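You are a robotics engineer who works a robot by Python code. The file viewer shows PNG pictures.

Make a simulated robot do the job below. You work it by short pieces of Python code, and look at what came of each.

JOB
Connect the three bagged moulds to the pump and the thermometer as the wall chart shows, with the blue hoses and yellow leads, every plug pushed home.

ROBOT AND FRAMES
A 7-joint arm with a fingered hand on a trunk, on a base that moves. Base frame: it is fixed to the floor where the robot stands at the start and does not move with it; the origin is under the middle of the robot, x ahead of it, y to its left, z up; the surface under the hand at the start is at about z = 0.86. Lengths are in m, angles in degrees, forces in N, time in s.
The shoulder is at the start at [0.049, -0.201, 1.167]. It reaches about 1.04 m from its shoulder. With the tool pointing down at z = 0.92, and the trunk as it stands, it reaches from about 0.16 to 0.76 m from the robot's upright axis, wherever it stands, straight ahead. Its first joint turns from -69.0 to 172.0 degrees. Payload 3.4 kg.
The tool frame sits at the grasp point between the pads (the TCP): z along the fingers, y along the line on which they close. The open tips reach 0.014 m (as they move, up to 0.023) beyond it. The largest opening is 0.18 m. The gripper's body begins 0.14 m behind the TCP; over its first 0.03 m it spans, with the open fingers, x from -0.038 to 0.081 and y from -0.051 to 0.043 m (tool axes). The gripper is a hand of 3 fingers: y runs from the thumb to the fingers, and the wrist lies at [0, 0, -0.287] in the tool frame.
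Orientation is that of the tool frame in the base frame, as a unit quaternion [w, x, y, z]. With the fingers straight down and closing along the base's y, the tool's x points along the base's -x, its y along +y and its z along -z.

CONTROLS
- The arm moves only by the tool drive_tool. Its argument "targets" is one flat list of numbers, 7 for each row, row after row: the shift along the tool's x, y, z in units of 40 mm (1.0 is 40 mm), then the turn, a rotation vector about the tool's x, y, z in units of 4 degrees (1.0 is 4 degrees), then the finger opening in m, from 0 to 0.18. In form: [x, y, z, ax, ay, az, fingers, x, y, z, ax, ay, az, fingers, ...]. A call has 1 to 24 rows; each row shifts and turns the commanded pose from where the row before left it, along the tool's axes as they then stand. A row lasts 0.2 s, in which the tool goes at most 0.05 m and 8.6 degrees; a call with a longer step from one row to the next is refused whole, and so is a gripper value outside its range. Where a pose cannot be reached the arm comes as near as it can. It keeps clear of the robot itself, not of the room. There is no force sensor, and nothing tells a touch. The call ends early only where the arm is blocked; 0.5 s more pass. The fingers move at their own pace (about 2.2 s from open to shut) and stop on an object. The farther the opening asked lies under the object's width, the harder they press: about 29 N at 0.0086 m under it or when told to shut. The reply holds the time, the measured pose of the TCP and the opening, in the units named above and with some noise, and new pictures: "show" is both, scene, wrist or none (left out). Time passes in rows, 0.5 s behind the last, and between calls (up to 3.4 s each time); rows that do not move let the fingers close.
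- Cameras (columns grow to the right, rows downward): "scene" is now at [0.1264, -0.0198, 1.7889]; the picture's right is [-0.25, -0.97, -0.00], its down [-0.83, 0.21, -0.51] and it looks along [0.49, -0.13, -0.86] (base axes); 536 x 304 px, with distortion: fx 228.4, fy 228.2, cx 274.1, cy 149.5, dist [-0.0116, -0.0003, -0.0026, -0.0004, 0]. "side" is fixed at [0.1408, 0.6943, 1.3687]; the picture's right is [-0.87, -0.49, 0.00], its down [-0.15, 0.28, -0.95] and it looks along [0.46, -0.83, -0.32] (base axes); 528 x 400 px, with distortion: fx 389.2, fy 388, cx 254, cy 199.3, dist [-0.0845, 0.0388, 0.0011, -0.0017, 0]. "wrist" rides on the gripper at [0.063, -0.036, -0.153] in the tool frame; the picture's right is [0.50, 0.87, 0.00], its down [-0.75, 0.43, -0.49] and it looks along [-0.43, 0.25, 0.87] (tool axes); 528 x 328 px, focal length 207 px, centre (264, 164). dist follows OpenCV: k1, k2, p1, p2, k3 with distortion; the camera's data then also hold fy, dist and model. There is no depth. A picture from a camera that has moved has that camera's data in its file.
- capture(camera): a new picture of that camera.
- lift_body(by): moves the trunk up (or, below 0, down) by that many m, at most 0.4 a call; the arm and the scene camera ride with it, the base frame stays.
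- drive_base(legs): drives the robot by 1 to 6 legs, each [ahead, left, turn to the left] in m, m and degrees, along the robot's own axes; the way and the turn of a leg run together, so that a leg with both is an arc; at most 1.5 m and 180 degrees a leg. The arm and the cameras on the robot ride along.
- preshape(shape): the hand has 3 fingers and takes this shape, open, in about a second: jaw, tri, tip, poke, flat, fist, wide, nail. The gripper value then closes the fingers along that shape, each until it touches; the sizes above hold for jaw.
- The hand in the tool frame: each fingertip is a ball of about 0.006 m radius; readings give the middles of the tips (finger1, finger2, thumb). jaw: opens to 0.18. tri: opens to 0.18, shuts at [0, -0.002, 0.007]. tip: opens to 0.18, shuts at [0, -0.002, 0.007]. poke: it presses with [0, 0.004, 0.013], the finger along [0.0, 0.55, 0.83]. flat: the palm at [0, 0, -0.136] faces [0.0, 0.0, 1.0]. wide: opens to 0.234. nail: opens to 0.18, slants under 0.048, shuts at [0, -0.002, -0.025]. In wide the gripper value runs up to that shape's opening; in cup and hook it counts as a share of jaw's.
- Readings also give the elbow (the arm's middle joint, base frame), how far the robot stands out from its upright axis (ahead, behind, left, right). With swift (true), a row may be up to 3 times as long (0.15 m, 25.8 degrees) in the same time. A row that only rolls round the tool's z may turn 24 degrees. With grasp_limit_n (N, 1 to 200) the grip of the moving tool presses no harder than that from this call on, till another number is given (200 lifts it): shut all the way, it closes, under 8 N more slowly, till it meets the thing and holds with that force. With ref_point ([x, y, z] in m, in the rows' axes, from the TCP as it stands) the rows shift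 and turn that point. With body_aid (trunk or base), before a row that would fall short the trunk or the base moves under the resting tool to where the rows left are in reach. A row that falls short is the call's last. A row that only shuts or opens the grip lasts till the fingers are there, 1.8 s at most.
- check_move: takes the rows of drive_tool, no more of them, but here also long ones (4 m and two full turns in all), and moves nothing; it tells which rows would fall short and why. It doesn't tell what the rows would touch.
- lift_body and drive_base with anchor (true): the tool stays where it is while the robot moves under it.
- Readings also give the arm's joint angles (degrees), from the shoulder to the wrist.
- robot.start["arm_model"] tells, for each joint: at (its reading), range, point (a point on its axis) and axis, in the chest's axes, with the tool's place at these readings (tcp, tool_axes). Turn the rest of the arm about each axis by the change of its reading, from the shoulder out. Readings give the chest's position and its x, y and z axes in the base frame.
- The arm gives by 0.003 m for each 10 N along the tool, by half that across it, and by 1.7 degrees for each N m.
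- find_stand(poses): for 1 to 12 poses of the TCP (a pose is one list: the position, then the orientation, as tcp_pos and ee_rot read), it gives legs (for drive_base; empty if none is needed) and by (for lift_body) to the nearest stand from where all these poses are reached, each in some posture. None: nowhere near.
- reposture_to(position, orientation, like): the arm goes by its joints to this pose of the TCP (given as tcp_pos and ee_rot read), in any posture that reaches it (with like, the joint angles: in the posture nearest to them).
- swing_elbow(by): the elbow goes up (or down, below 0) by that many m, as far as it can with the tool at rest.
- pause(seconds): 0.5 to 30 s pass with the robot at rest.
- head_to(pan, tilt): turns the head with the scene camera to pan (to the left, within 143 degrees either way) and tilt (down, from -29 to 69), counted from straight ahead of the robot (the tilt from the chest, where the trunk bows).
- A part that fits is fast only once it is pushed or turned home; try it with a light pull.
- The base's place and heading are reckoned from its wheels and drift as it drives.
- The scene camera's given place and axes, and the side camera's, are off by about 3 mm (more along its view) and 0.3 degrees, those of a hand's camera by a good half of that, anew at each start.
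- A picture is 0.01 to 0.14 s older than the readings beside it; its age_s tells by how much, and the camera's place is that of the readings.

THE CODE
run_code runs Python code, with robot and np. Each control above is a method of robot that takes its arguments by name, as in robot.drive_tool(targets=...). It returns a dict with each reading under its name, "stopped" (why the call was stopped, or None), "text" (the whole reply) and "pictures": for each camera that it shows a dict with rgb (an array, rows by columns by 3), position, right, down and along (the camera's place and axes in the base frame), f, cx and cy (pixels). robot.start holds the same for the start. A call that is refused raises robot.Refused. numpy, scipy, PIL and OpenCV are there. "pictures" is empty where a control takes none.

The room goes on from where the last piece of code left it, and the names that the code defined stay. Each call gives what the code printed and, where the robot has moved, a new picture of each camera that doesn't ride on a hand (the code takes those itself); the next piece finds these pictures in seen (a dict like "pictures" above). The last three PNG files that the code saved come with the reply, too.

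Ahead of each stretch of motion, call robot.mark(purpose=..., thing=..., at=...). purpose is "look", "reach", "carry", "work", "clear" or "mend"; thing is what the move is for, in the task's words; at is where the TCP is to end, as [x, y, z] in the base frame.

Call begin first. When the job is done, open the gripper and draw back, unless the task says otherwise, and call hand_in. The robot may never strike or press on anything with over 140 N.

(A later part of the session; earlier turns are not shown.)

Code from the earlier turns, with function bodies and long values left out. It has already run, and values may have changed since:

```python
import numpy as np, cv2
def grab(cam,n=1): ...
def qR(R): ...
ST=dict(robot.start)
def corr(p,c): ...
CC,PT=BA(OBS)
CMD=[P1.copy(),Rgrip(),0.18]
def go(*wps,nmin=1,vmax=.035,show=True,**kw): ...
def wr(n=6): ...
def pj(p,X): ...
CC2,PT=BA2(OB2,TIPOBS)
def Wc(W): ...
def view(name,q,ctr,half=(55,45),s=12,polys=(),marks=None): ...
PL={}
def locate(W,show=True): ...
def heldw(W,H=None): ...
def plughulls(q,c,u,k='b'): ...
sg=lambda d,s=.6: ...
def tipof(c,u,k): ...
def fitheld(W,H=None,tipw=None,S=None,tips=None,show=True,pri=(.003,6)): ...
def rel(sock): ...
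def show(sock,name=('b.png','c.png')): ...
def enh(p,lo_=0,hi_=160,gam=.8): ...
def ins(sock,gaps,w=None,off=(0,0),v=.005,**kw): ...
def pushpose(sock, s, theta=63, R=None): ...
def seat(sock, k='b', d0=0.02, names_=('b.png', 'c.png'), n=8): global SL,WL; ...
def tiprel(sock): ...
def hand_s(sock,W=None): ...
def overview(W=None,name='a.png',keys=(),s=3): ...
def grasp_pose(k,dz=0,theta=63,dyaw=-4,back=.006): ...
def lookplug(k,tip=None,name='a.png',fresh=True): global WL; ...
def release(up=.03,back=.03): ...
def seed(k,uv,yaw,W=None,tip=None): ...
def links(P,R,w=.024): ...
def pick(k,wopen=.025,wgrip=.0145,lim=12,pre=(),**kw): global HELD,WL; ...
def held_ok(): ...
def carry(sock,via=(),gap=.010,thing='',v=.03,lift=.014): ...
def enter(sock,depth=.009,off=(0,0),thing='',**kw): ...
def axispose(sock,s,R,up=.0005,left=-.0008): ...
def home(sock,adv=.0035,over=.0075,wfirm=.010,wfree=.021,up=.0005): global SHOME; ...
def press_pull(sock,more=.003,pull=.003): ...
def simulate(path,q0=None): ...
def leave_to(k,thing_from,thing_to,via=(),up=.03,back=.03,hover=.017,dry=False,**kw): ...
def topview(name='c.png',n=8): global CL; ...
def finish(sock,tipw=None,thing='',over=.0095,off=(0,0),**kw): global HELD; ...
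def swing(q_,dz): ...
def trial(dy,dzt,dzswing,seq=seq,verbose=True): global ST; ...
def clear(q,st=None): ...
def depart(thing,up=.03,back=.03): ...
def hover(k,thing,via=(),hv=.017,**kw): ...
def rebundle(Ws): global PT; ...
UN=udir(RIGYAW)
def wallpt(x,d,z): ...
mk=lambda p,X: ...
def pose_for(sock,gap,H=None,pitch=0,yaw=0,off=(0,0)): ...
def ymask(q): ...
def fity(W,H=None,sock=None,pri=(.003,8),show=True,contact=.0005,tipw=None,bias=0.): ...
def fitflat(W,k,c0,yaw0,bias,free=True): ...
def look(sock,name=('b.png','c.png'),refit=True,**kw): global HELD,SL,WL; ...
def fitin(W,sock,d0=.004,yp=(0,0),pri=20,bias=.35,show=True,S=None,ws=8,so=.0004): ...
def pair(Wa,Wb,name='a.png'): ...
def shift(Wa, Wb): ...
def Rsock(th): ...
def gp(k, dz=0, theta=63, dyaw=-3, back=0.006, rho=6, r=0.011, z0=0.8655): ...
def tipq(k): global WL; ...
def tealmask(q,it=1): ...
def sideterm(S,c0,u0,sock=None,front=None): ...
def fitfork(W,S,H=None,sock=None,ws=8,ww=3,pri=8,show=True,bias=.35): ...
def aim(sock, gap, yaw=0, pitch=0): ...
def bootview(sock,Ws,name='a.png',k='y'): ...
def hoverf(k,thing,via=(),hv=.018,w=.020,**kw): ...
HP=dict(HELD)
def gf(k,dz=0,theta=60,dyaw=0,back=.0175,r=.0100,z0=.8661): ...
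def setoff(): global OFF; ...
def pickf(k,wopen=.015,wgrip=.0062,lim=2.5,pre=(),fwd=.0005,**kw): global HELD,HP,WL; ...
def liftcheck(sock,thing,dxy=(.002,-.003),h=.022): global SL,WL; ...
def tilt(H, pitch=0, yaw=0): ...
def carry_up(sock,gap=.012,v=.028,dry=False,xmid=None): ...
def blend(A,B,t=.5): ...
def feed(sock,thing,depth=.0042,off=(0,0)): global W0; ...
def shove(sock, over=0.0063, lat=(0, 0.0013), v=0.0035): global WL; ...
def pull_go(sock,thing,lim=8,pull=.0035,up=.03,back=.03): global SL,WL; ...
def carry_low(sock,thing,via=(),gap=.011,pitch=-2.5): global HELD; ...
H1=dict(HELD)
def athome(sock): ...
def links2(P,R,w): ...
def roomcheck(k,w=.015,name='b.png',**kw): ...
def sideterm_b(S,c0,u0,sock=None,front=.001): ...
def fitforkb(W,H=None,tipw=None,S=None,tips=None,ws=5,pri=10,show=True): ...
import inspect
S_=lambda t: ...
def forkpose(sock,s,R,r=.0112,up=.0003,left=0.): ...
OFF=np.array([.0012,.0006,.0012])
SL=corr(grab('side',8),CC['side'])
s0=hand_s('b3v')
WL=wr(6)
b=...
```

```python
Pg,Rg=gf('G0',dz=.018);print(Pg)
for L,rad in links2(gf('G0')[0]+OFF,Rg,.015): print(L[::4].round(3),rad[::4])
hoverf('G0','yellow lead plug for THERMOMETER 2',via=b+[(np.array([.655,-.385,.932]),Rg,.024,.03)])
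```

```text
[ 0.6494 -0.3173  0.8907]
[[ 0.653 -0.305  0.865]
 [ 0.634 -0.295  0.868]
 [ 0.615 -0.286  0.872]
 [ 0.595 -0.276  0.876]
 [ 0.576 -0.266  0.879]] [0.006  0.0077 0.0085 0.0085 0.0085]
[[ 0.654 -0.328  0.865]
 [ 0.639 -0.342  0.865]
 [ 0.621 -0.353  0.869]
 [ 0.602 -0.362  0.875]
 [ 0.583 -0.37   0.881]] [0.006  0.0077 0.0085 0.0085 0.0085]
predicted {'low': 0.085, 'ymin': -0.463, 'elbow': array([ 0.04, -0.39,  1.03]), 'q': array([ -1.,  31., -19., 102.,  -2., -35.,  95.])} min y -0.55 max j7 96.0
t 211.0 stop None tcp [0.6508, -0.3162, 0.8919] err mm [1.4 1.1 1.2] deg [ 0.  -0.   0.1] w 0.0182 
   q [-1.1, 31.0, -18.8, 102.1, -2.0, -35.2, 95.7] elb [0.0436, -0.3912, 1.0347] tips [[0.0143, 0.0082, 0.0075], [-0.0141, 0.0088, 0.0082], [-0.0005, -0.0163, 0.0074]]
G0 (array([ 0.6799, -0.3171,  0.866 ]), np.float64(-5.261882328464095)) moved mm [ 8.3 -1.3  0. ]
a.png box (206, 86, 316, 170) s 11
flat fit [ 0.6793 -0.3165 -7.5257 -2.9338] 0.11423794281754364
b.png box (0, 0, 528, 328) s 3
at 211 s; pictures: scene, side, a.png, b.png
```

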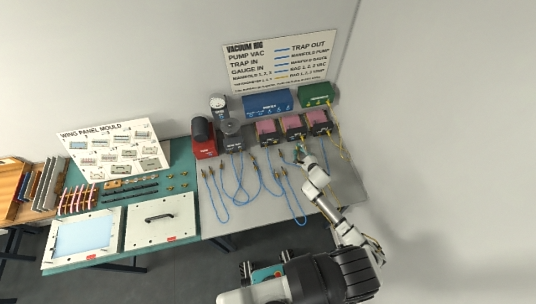

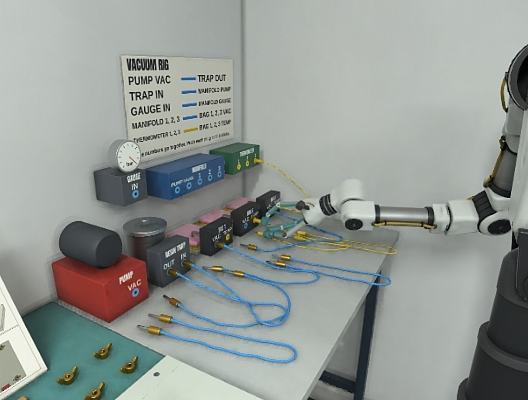

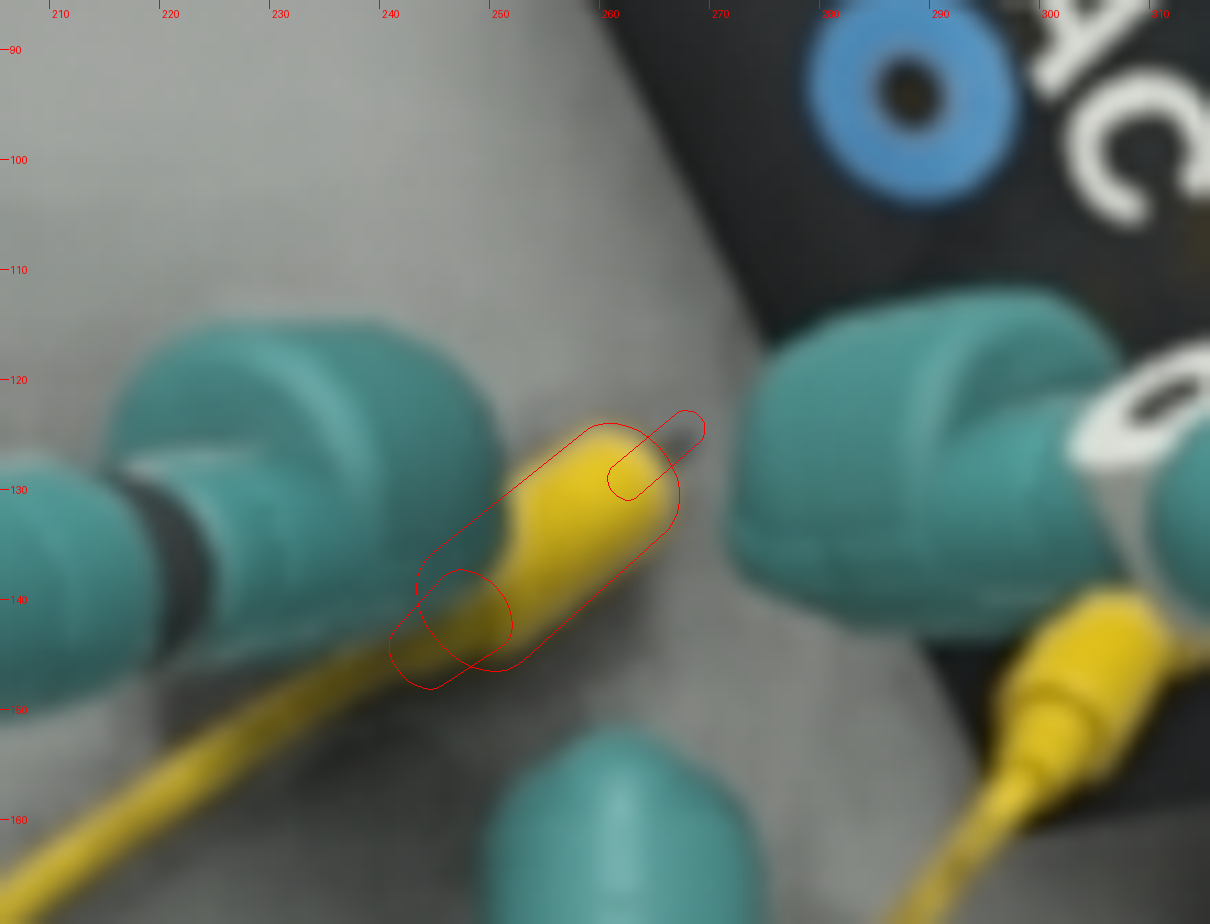

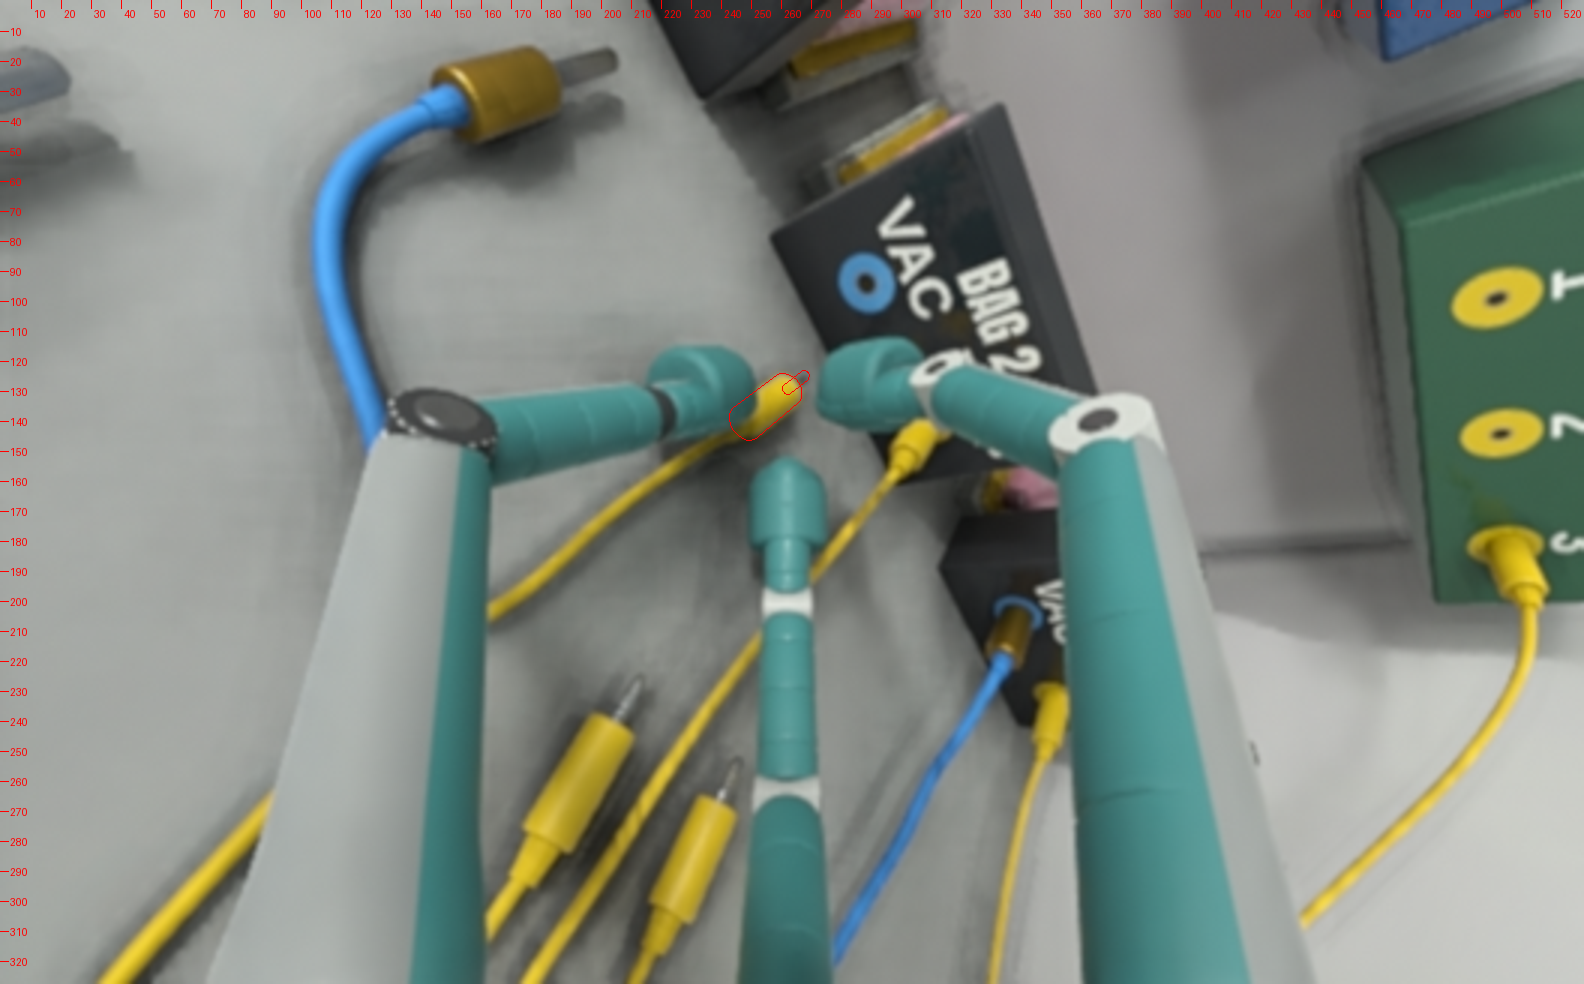

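```python
setoff();print(PL['G0']);roomcheck('G0',name='c.png')
Pg,Rg=gf('G0');robot.mark(purpose='reach',thing='yellow lead plug for THERMOMETER 2',at=Pg.tolist())
ok=pickf('G0',pre=[(Pg+[0,0,.008],Rg,.016,.011)]);print(ok)
```

```text
OFF [1.1715 1.1925 1.4085]
(array([ 0.6793, -0.3165,  0.866 ]), np.float64(-6.352157326484927))
thumb least room 6.4 mm at link point 16 [ 0.593 -0.252  0.879]
f2 least room 8.1 mm at link point 13 [ 0.598 -0.352  0.876]
c.png box (100, 80, 360, 300) s 5
t 212.5 stop None tcp [0.6582, -0.3151, 0.876] err mm [1.  0.3 2.5] deg [ 0.2  0.  -0.1] w 0.0145 
   q [0.0, 19.9, -15.3, 97.7, -13.9, -38.9, 99.0] elb [0.0538, -0.3239, 1.0056] tips [[0.0119, 0.007, 0.0072], [-0.0107, 0.0076, 0.0067], [-0.0001, -0.014, 0.0064]]
t 213.5 stop None tcp [0.657, -0.3149, 0.8743] err mm [-0.2  0.5  1.8] deg [0.3 0.1 0.1] w 0.0098 
   q [-0.1, 19.8, -15.2, 97.4, -14.0, -38.6, 99.0] elb [0.0496, -0.3235, 1.0031] tips [[0.0069, 0.0044, 0.0064], [-0.0068, 0.0063, 0.007], [0.0003, -0.0106, 0.0059]]
rings {'b2v': (0.1, 0.0, 1.01)}
fit-cmd mm [0.2 0.4 1.6] deg [0.18 0.04 0.05]
along [-12.4 -17.3 -19.4] left [-1.3 -9.7  8.5] z [878.  868.3 866.9]
a.png box (225, 100, 305, 170) s 12
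held c [ 4.1  1.4 23.6] [0.433 0.251 0.865] hand z 0.8741615721195443
True
at 214 s; pictures: scene, side, c.png, a.png
```

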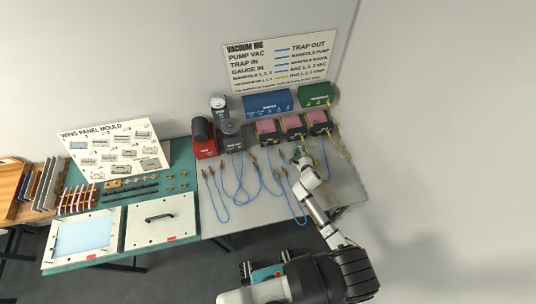

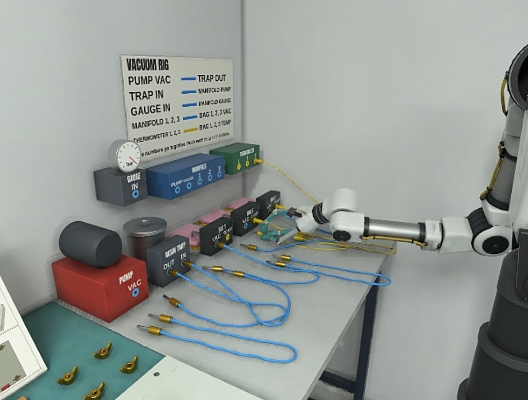

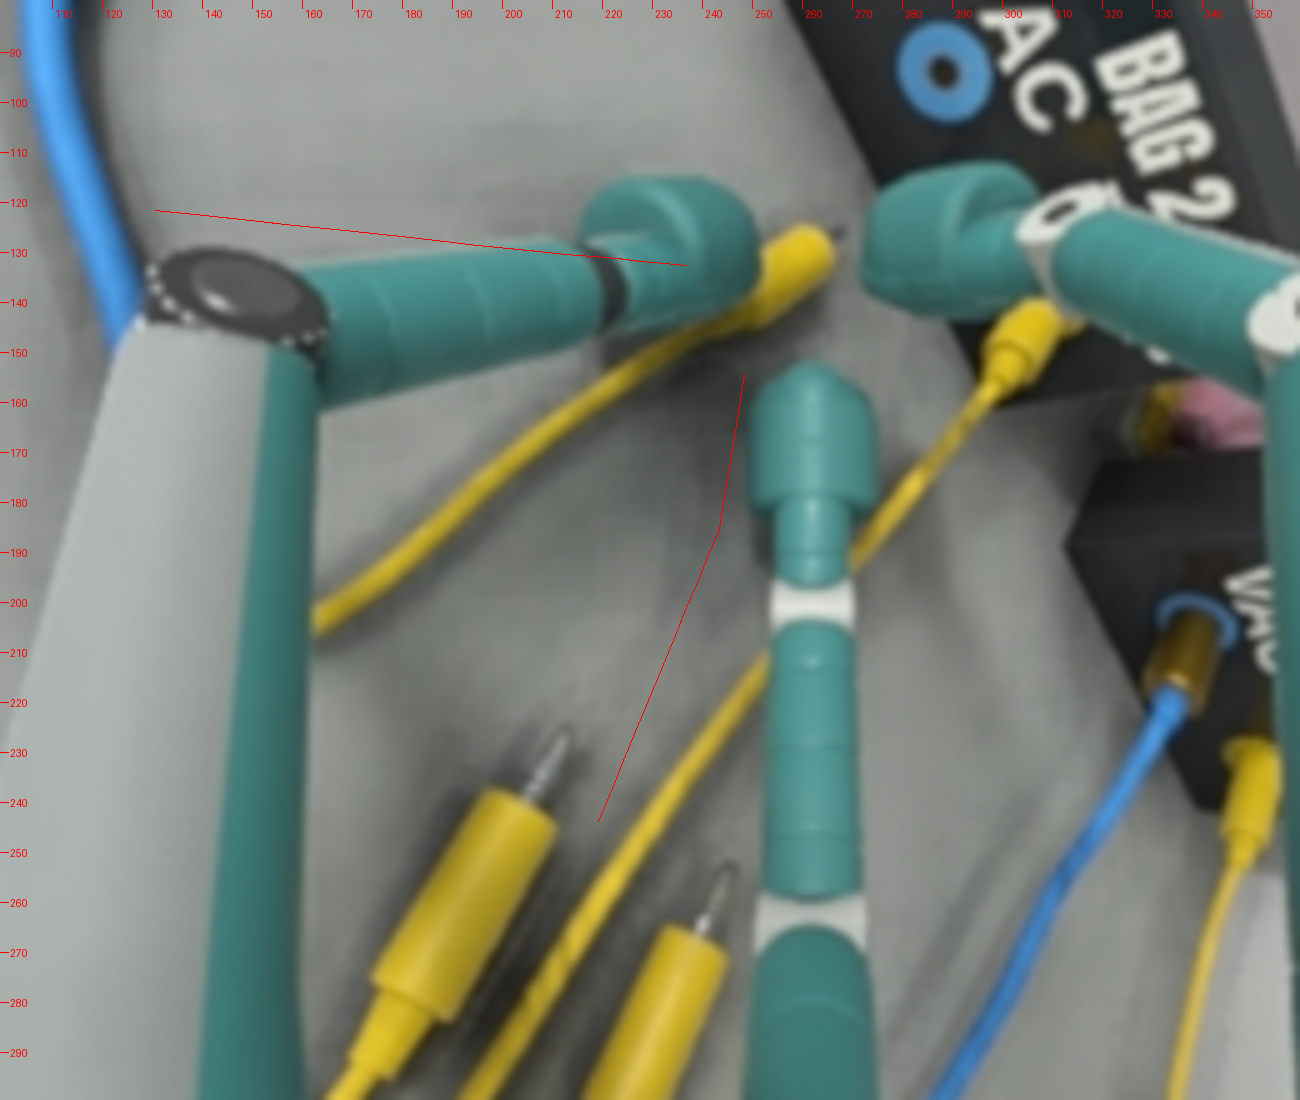

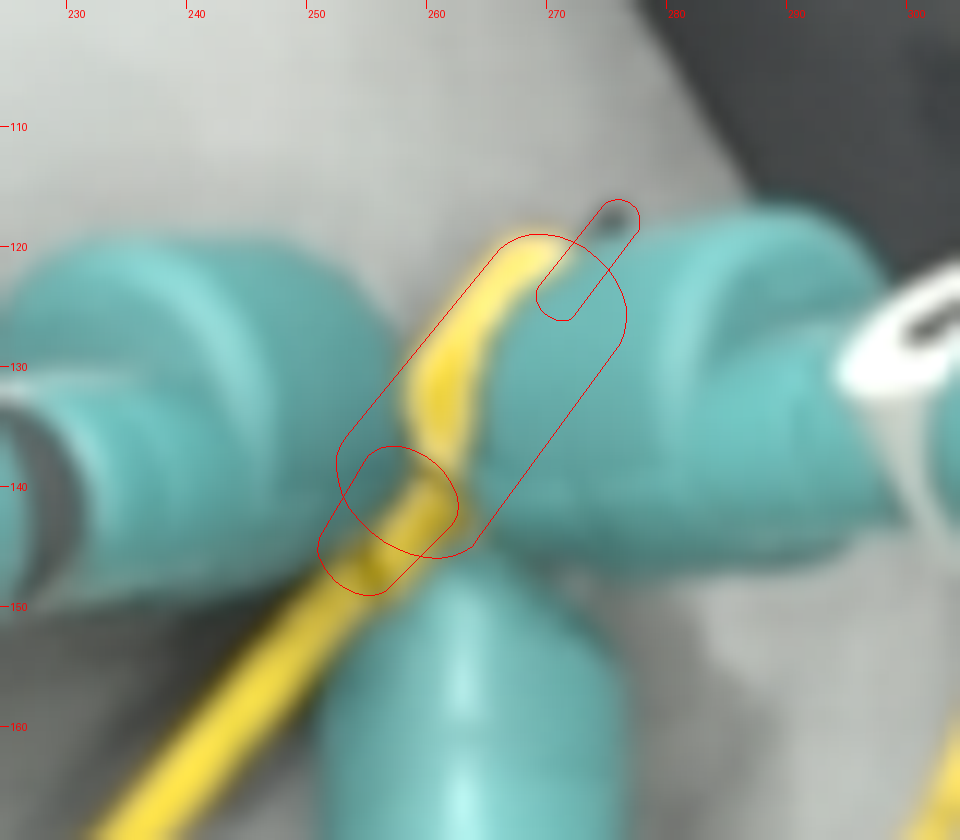

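```python
liftcheck('t2','yellow lead plug for THERMOMETER 2',dxy=(0,-.003))
print(ST['fingertips'],held_ok())
HELD=tilt(HP,pitch=-3);carry_up('t2',dry=True)
```

```text
t 214.9 stop None tcp [0.6573, -0.318, 0.8953] err mm [0.1 0.4 0.8] deg [0.2 0.2 0. ] w 0.0097 
   q [0.3, 21.3, -15.3, 100.8, -11.8, -42.0, 98.1] elb [0.0517, -0.3354, 1.0082] tips [[0.0059, 0.0032, 0.0061], [-0.0066, 0.0045, 0.0059], [0.0003, -0.0106, 0.0059]]
rings {'t1': (0.0, -0.0, 1.0), 't2': (-0.0, -0.0, 1.01), 'b2v': (-0.0, 0.1, 1.02)}
fit-cmd mm [0.8 0.8 1.3] deg [0.2  0.22 0.  ]
a.png box (225, 98, 305, 168) s 14
[[0.0059, 0.0032, 0.0061], [-0.0066, 0.0045, 0.0059], [0.0003, -0.0106, 0.0059]] False
12 rows {'low': 0.251, 'ymin': -0.54, 'elbow': array([ 0.14, -0.47,  1.11]), 'q': array([ 19.,  45., -15.,  97.,  26., -42.,  85.])} min y -0.545 max j7 98.0
path [[0.658, -0.324, 0.907], [0.661, -0.348, 0.956], [0.672, -0.378, 1.0], [0.692, -0.414, 1.036], [0.723, -0.453, 1.055], [0.748, -0.463, 1.059]]
at 215 s; pictures: scene, side, a.png
```

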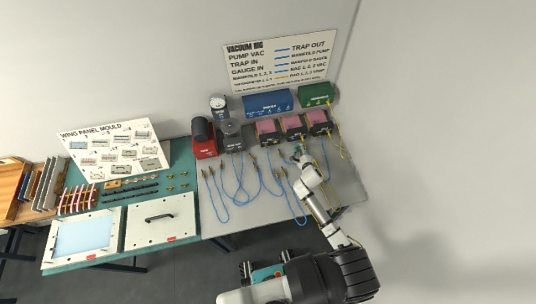

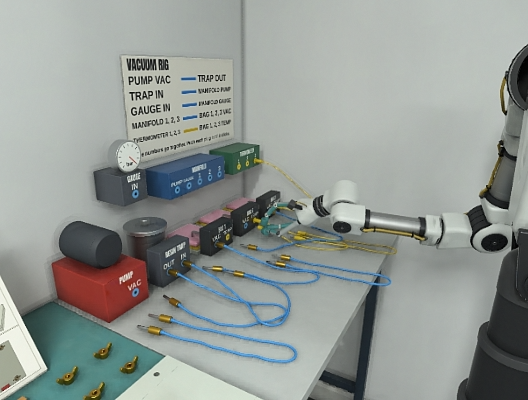

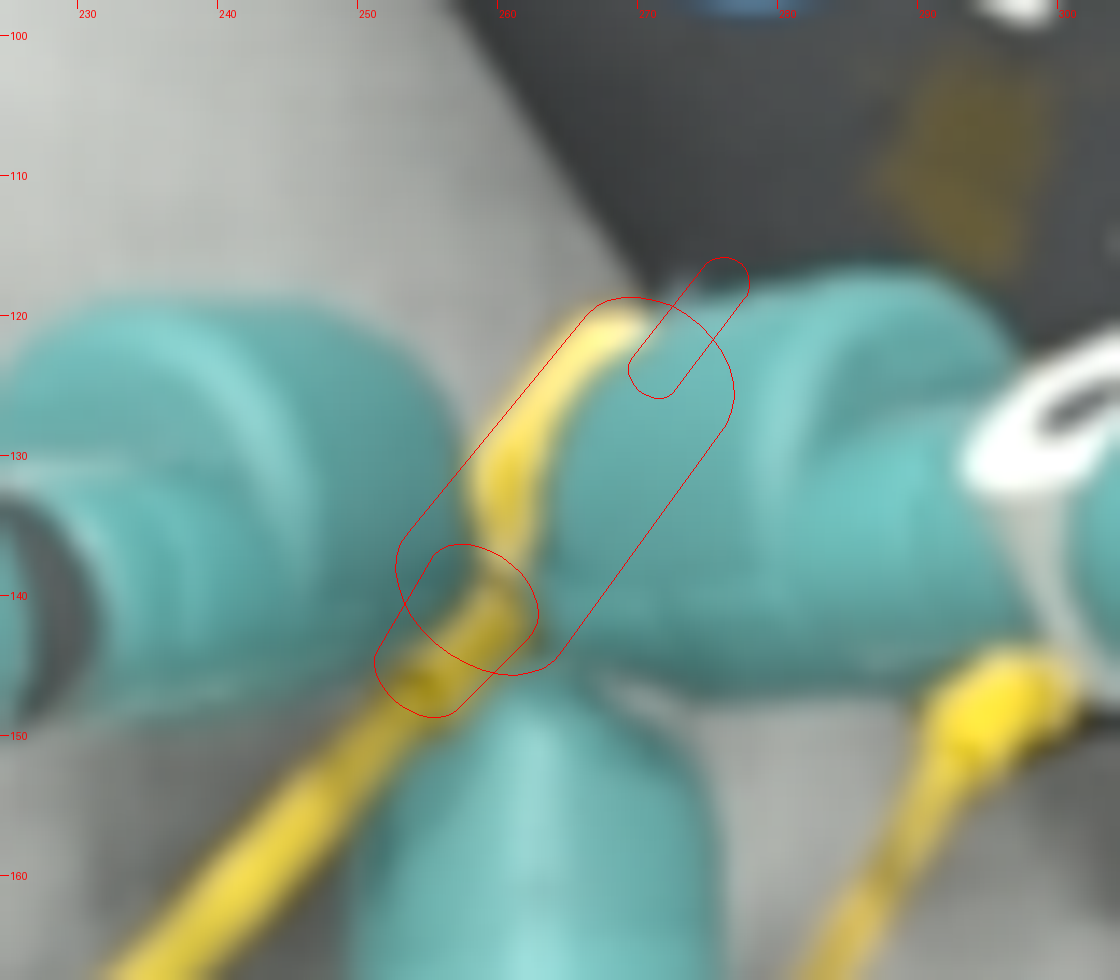

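```python
H1=dict(HELD);carry_up('t2');look('t2',refit=False);view('a.png',enh(Wc(WL),0,200),(273,121),(18,15),26);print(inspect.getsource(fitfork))
```

```text
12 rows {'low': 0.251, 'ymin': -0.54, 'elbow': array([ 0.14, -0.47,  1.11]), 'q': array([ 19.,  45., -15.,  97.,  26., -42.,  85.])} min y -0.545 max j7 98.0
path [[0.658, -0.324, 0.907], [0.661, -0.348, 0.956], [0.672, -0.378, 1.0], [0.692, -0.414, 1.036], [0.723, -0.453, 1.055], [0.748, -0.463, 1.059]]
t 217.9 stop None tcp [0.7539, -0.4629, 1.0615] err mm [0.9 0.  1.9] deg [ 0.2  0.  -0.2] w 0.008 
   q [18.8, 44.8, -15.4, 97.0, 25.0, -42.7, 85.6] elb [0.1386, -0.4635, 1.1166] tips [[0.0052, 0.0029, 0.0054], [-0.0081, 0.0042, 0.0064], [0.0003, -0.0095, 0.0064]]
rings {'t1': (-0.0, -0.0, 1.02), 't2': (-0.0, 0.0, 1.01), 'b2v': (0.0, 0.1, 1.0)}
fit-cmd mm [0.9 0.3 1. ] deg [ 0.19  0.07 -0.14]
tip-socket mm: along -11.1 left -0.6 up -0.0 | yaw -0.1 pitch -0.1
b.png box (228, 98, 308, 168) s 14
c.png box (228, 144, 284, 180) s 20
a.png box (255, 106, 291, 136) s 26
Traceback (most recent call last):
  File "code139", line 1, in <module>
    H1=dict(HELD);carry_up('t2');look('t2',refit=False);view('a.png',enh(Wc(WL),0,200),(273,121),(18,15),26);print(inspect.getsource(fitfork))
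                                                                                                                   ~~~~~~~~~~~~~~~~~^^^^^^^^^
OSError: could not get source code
at 218 s; pictures: scene, side, b.png, c.png, a.png
```

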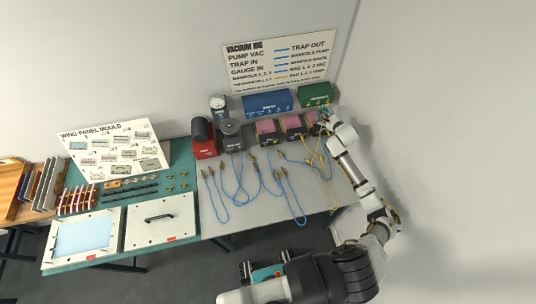

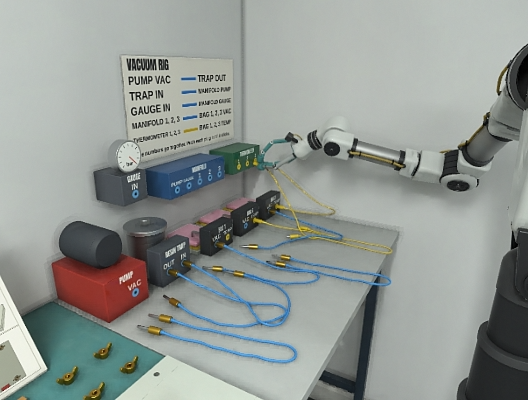

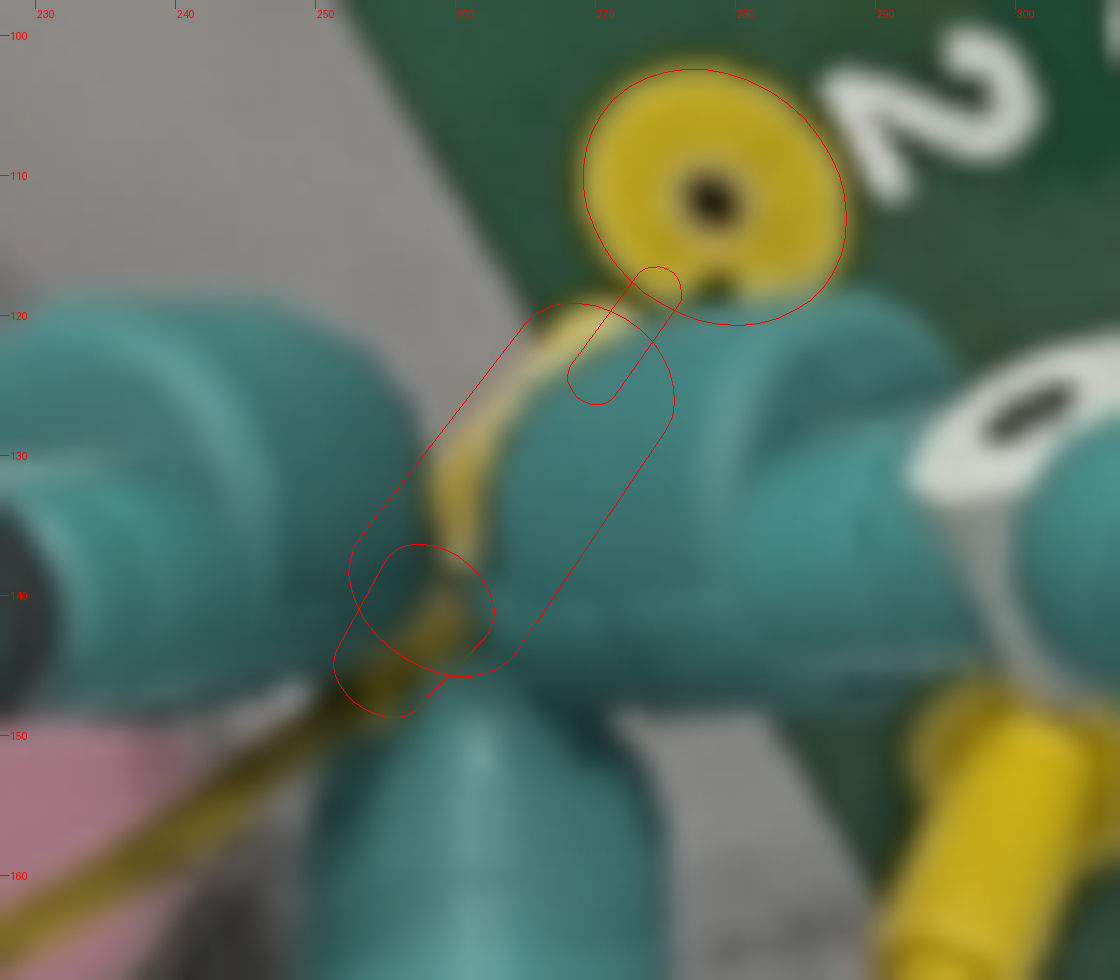

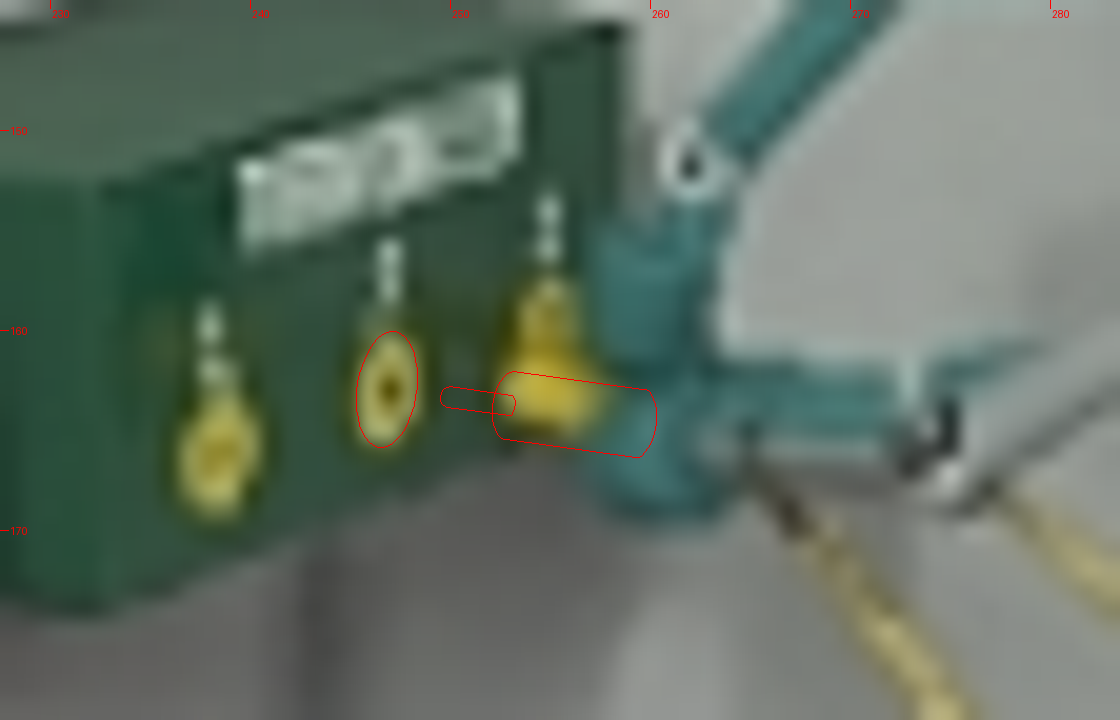

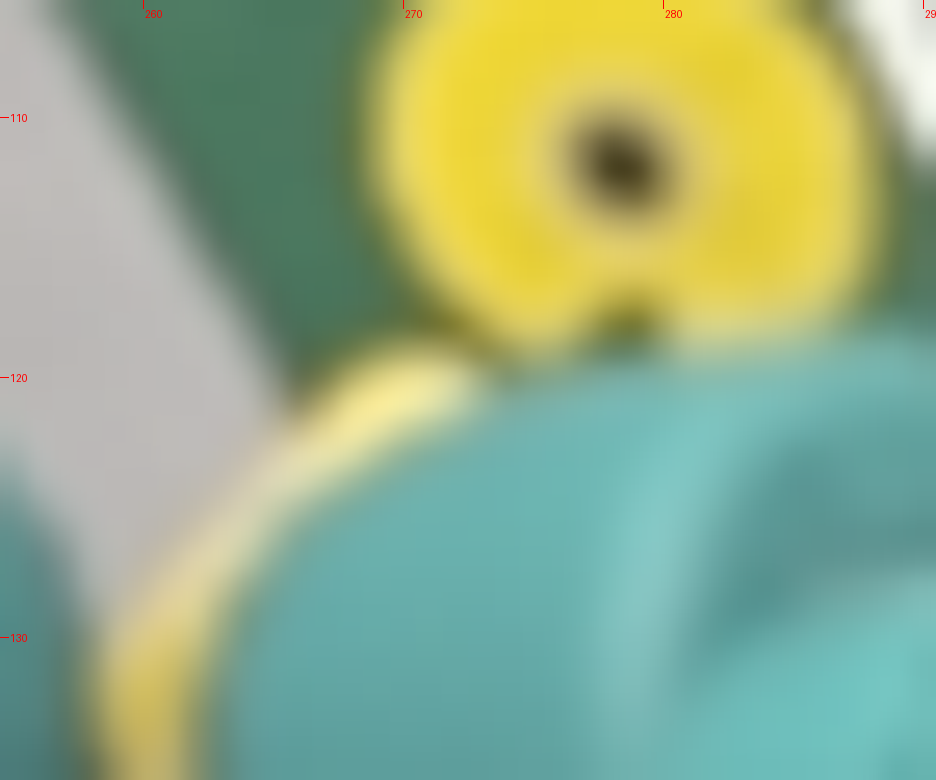

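```python
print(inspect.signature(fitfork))
HELD=fitfork(WL,SL,H1,'t2',pri=4,tipw=np.array([278.6,118.4]));show('t2')
print(aim('t2',.004))
```

```text
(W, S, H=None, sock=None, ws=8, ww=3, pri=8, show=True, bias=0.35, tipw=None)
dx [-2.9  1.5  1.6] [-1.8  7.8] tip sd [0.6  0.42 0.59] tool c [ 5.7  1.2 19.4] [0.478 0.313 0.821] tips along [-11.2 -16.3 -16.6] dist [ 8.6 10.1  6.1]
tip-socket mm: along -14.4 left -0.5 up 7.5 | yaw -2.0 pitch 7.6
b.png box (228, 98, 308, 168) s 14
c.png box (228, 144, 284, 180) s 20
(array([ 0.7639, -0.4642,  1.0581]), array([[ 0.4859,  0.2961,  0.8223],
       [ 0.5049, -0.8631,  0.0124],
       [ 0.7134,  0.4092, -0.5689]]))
at 218 s; pictures: b.png, c.png
```

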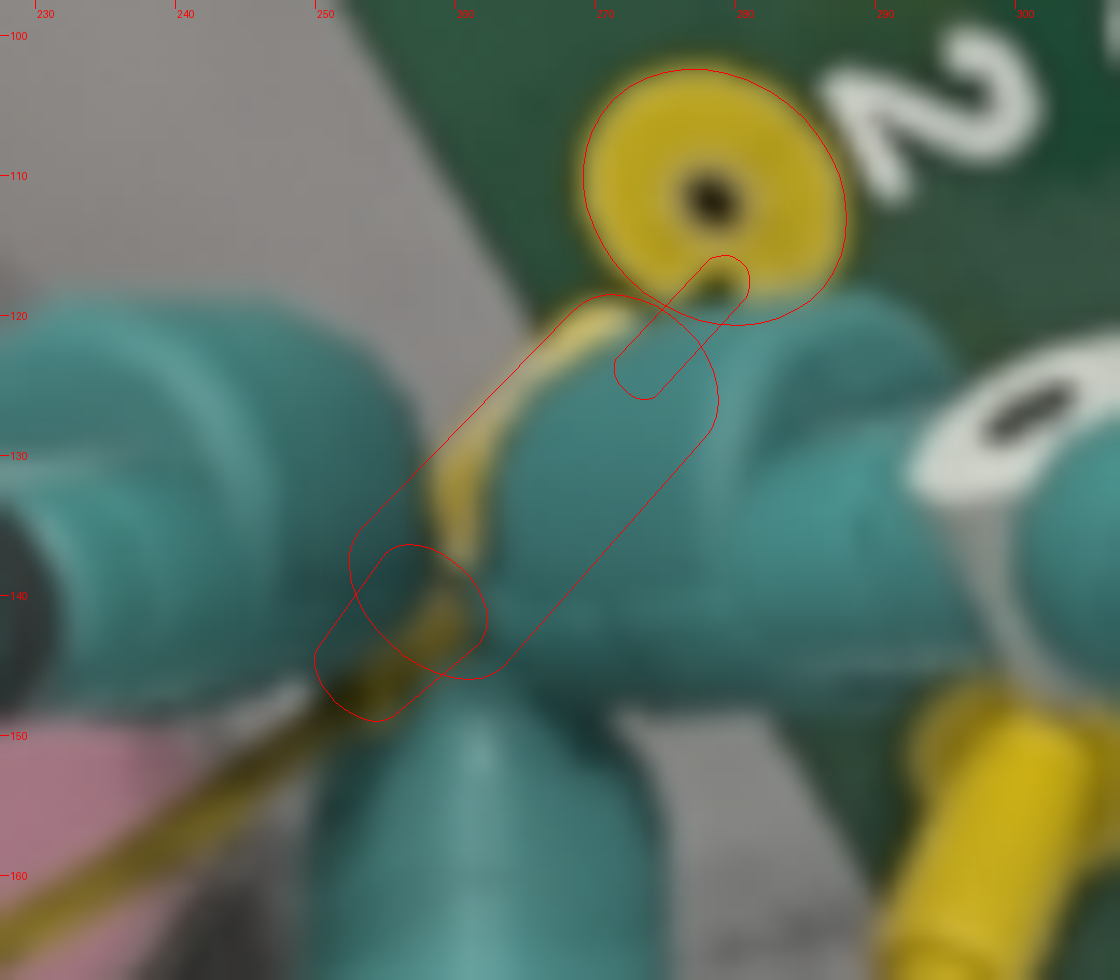

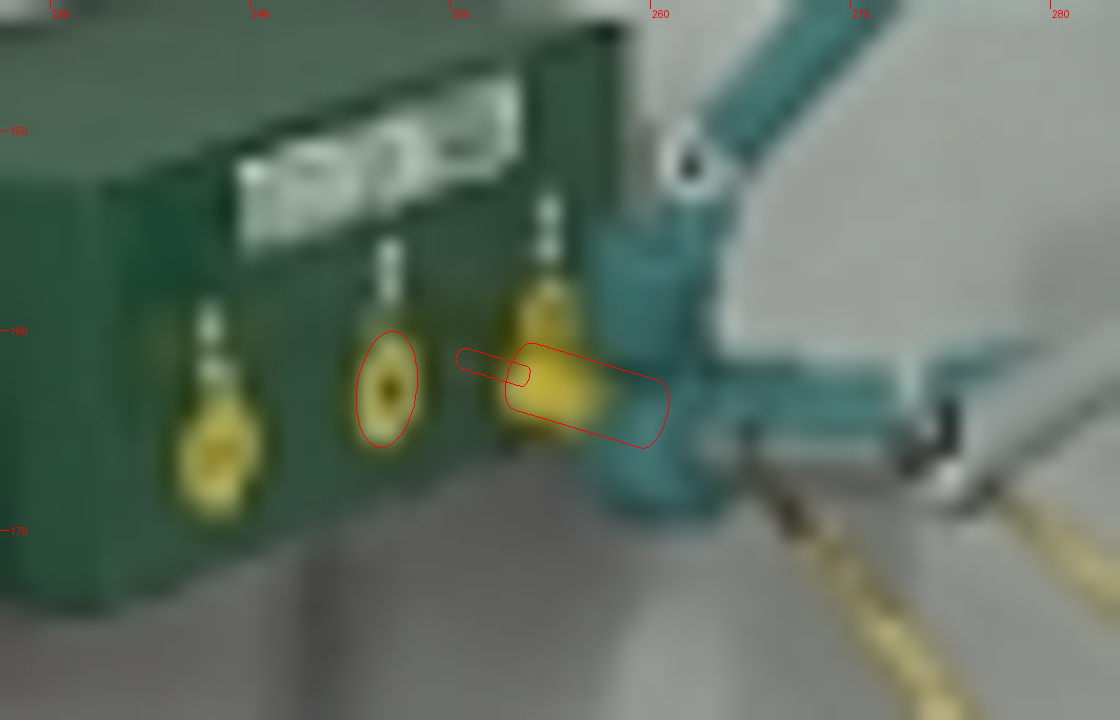

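```python
HELD=fitfork(WL,SL,H1,'t2',pri=5,ws=0,tipw=np.array([278.5,118.5]));show('t2')
S2=corr(grab('side',24),CC['side']);cw,uw=heldw(WL)
view('a.png',enh(S2,30,130),(251,163),(12,9),44,polys=plughulls(S2,cw,uw,'y')[:2])
```

```text
(W, H=None, tipw=None, S=None, tips=None, ws=5, pri=10, show=True)
dx [ 0.6  0.5 -0.2] [-2.5  5.4] tip sd [1.21 0.58 1.06] tool c [ 4.6  1.9 23.8] [0.442 0.305 0.843] tips along [-15.  -19.6 -20.1] dist [10.8  9.2  7. ]
tip-socket mm: along -10.7 left -2.0 up 3.9 | yaw -2.6 pitch 5.3
b.png box (228, 98, 308, 168) s 14
c.png box (228, 144, 284, 180) s 20
a.png box (239, 154, 263, 172) s 44
at 218 s; pictures: b.png, c.png, a.png
```

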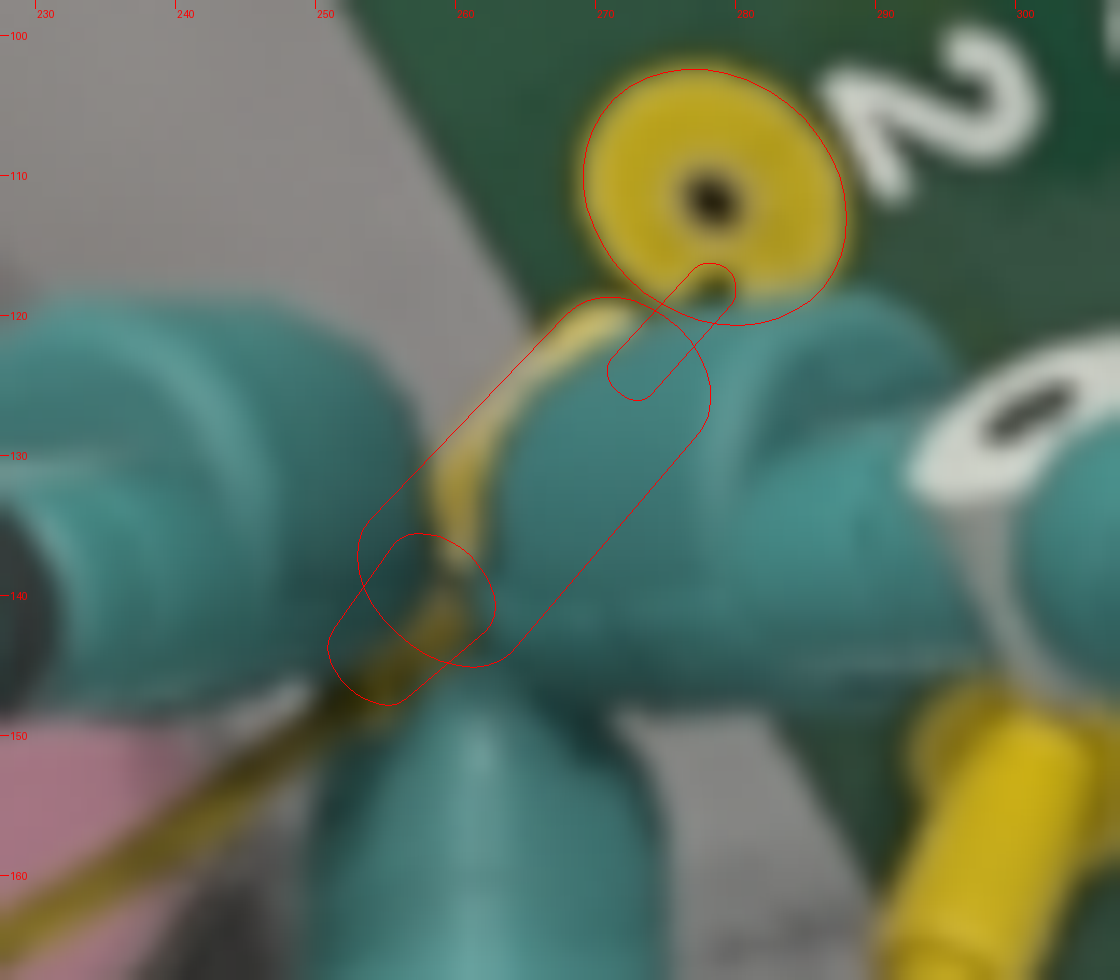

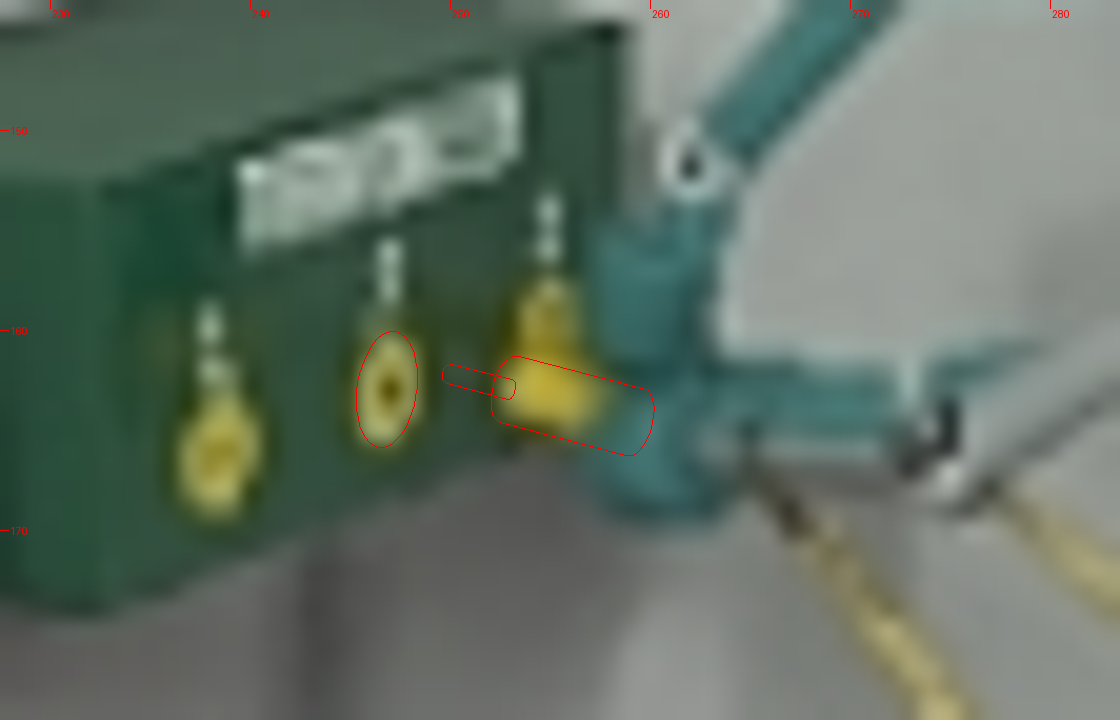

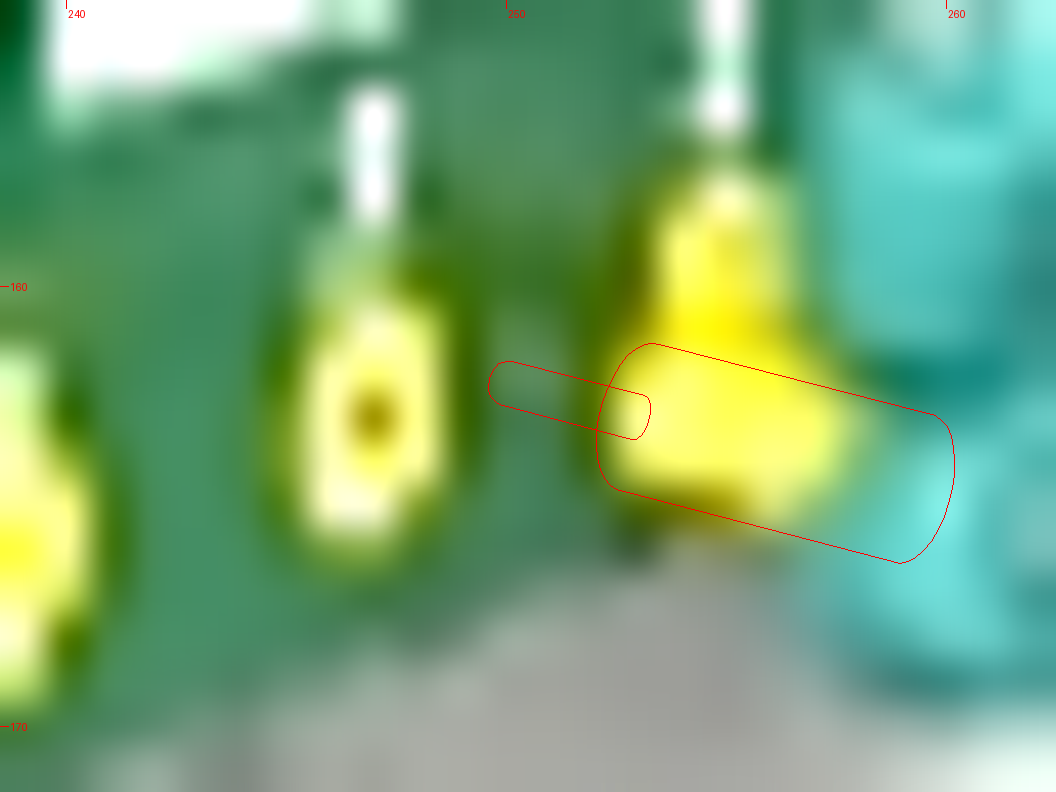

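```python
P,R=WL['fit'];cw,uw=heldw(WL);tipP=tipof(cw,uw,'y');ray=(tipP-Wc(WL)['position']);ray/=np.linalg.norm(ray)
HELD['c']=HELD['c']-R.T@ray*.0007;rel('t2')
Pa,Ra=aim('t2',.0045,yaw=-.7,pitch=1.5);print(Pa-CMD[0])
robot.mark(purpose='work',thing='yellow lead plug for THERMOMETER 2',at=(Pa+UN*.018).tolist())
go((Pa,Ra,CMD[2],.005),nmin=3);H2=dict(HELD);look('t2',refit=False);view('a.png',enh(Wc(WL),0,200),(276,119),(14,12),34,polys=plughulls(Wc(WL),*heldw(WL),'y')[1:2])
```

```text
tip-socket mm: along -11.2 left -1.8 up 4.3 | yaw -2.6 pitch 5.3
[ 0.0071  0.     -0.001 ]
t 218.8 stop None tcp [0.7611, -0.4627, 1.0592] err mm [1.  0.2 0.7] deg [ 0.2  0.  -0. ] w 0.0089 
   q [23.3, 47.8, -19.5, 95.2, 31.6, -45.0, 83.4] elb [0.1523, -0.4798, 1.1365] tips [[0.0061, 0.0014, 0.0061], [-0.0081, 0.0048, 0.0059], [0.0003, -0.0095, 0.0064]]
rings {'t1': (0.0, 0.0, 1.01), 'b2v': (0.0, -0.1, 0.98)}
fit-cmd mm [1.3 0.4 0.5] deg [ 0.13 -0.03 -0.1 ]
tip-socket mm: along -4.1 left 0.1 up -0.4 | yaw -0.6 pitch 1.6
b.png box (228, 98, 308, 168) s 14
c.png box (228, 144, 284, 180) s 20
a.png box (262, 107, 290, 131) s 34
at 219 s; pictures: scene, side, b.png, c.png, a.png
```

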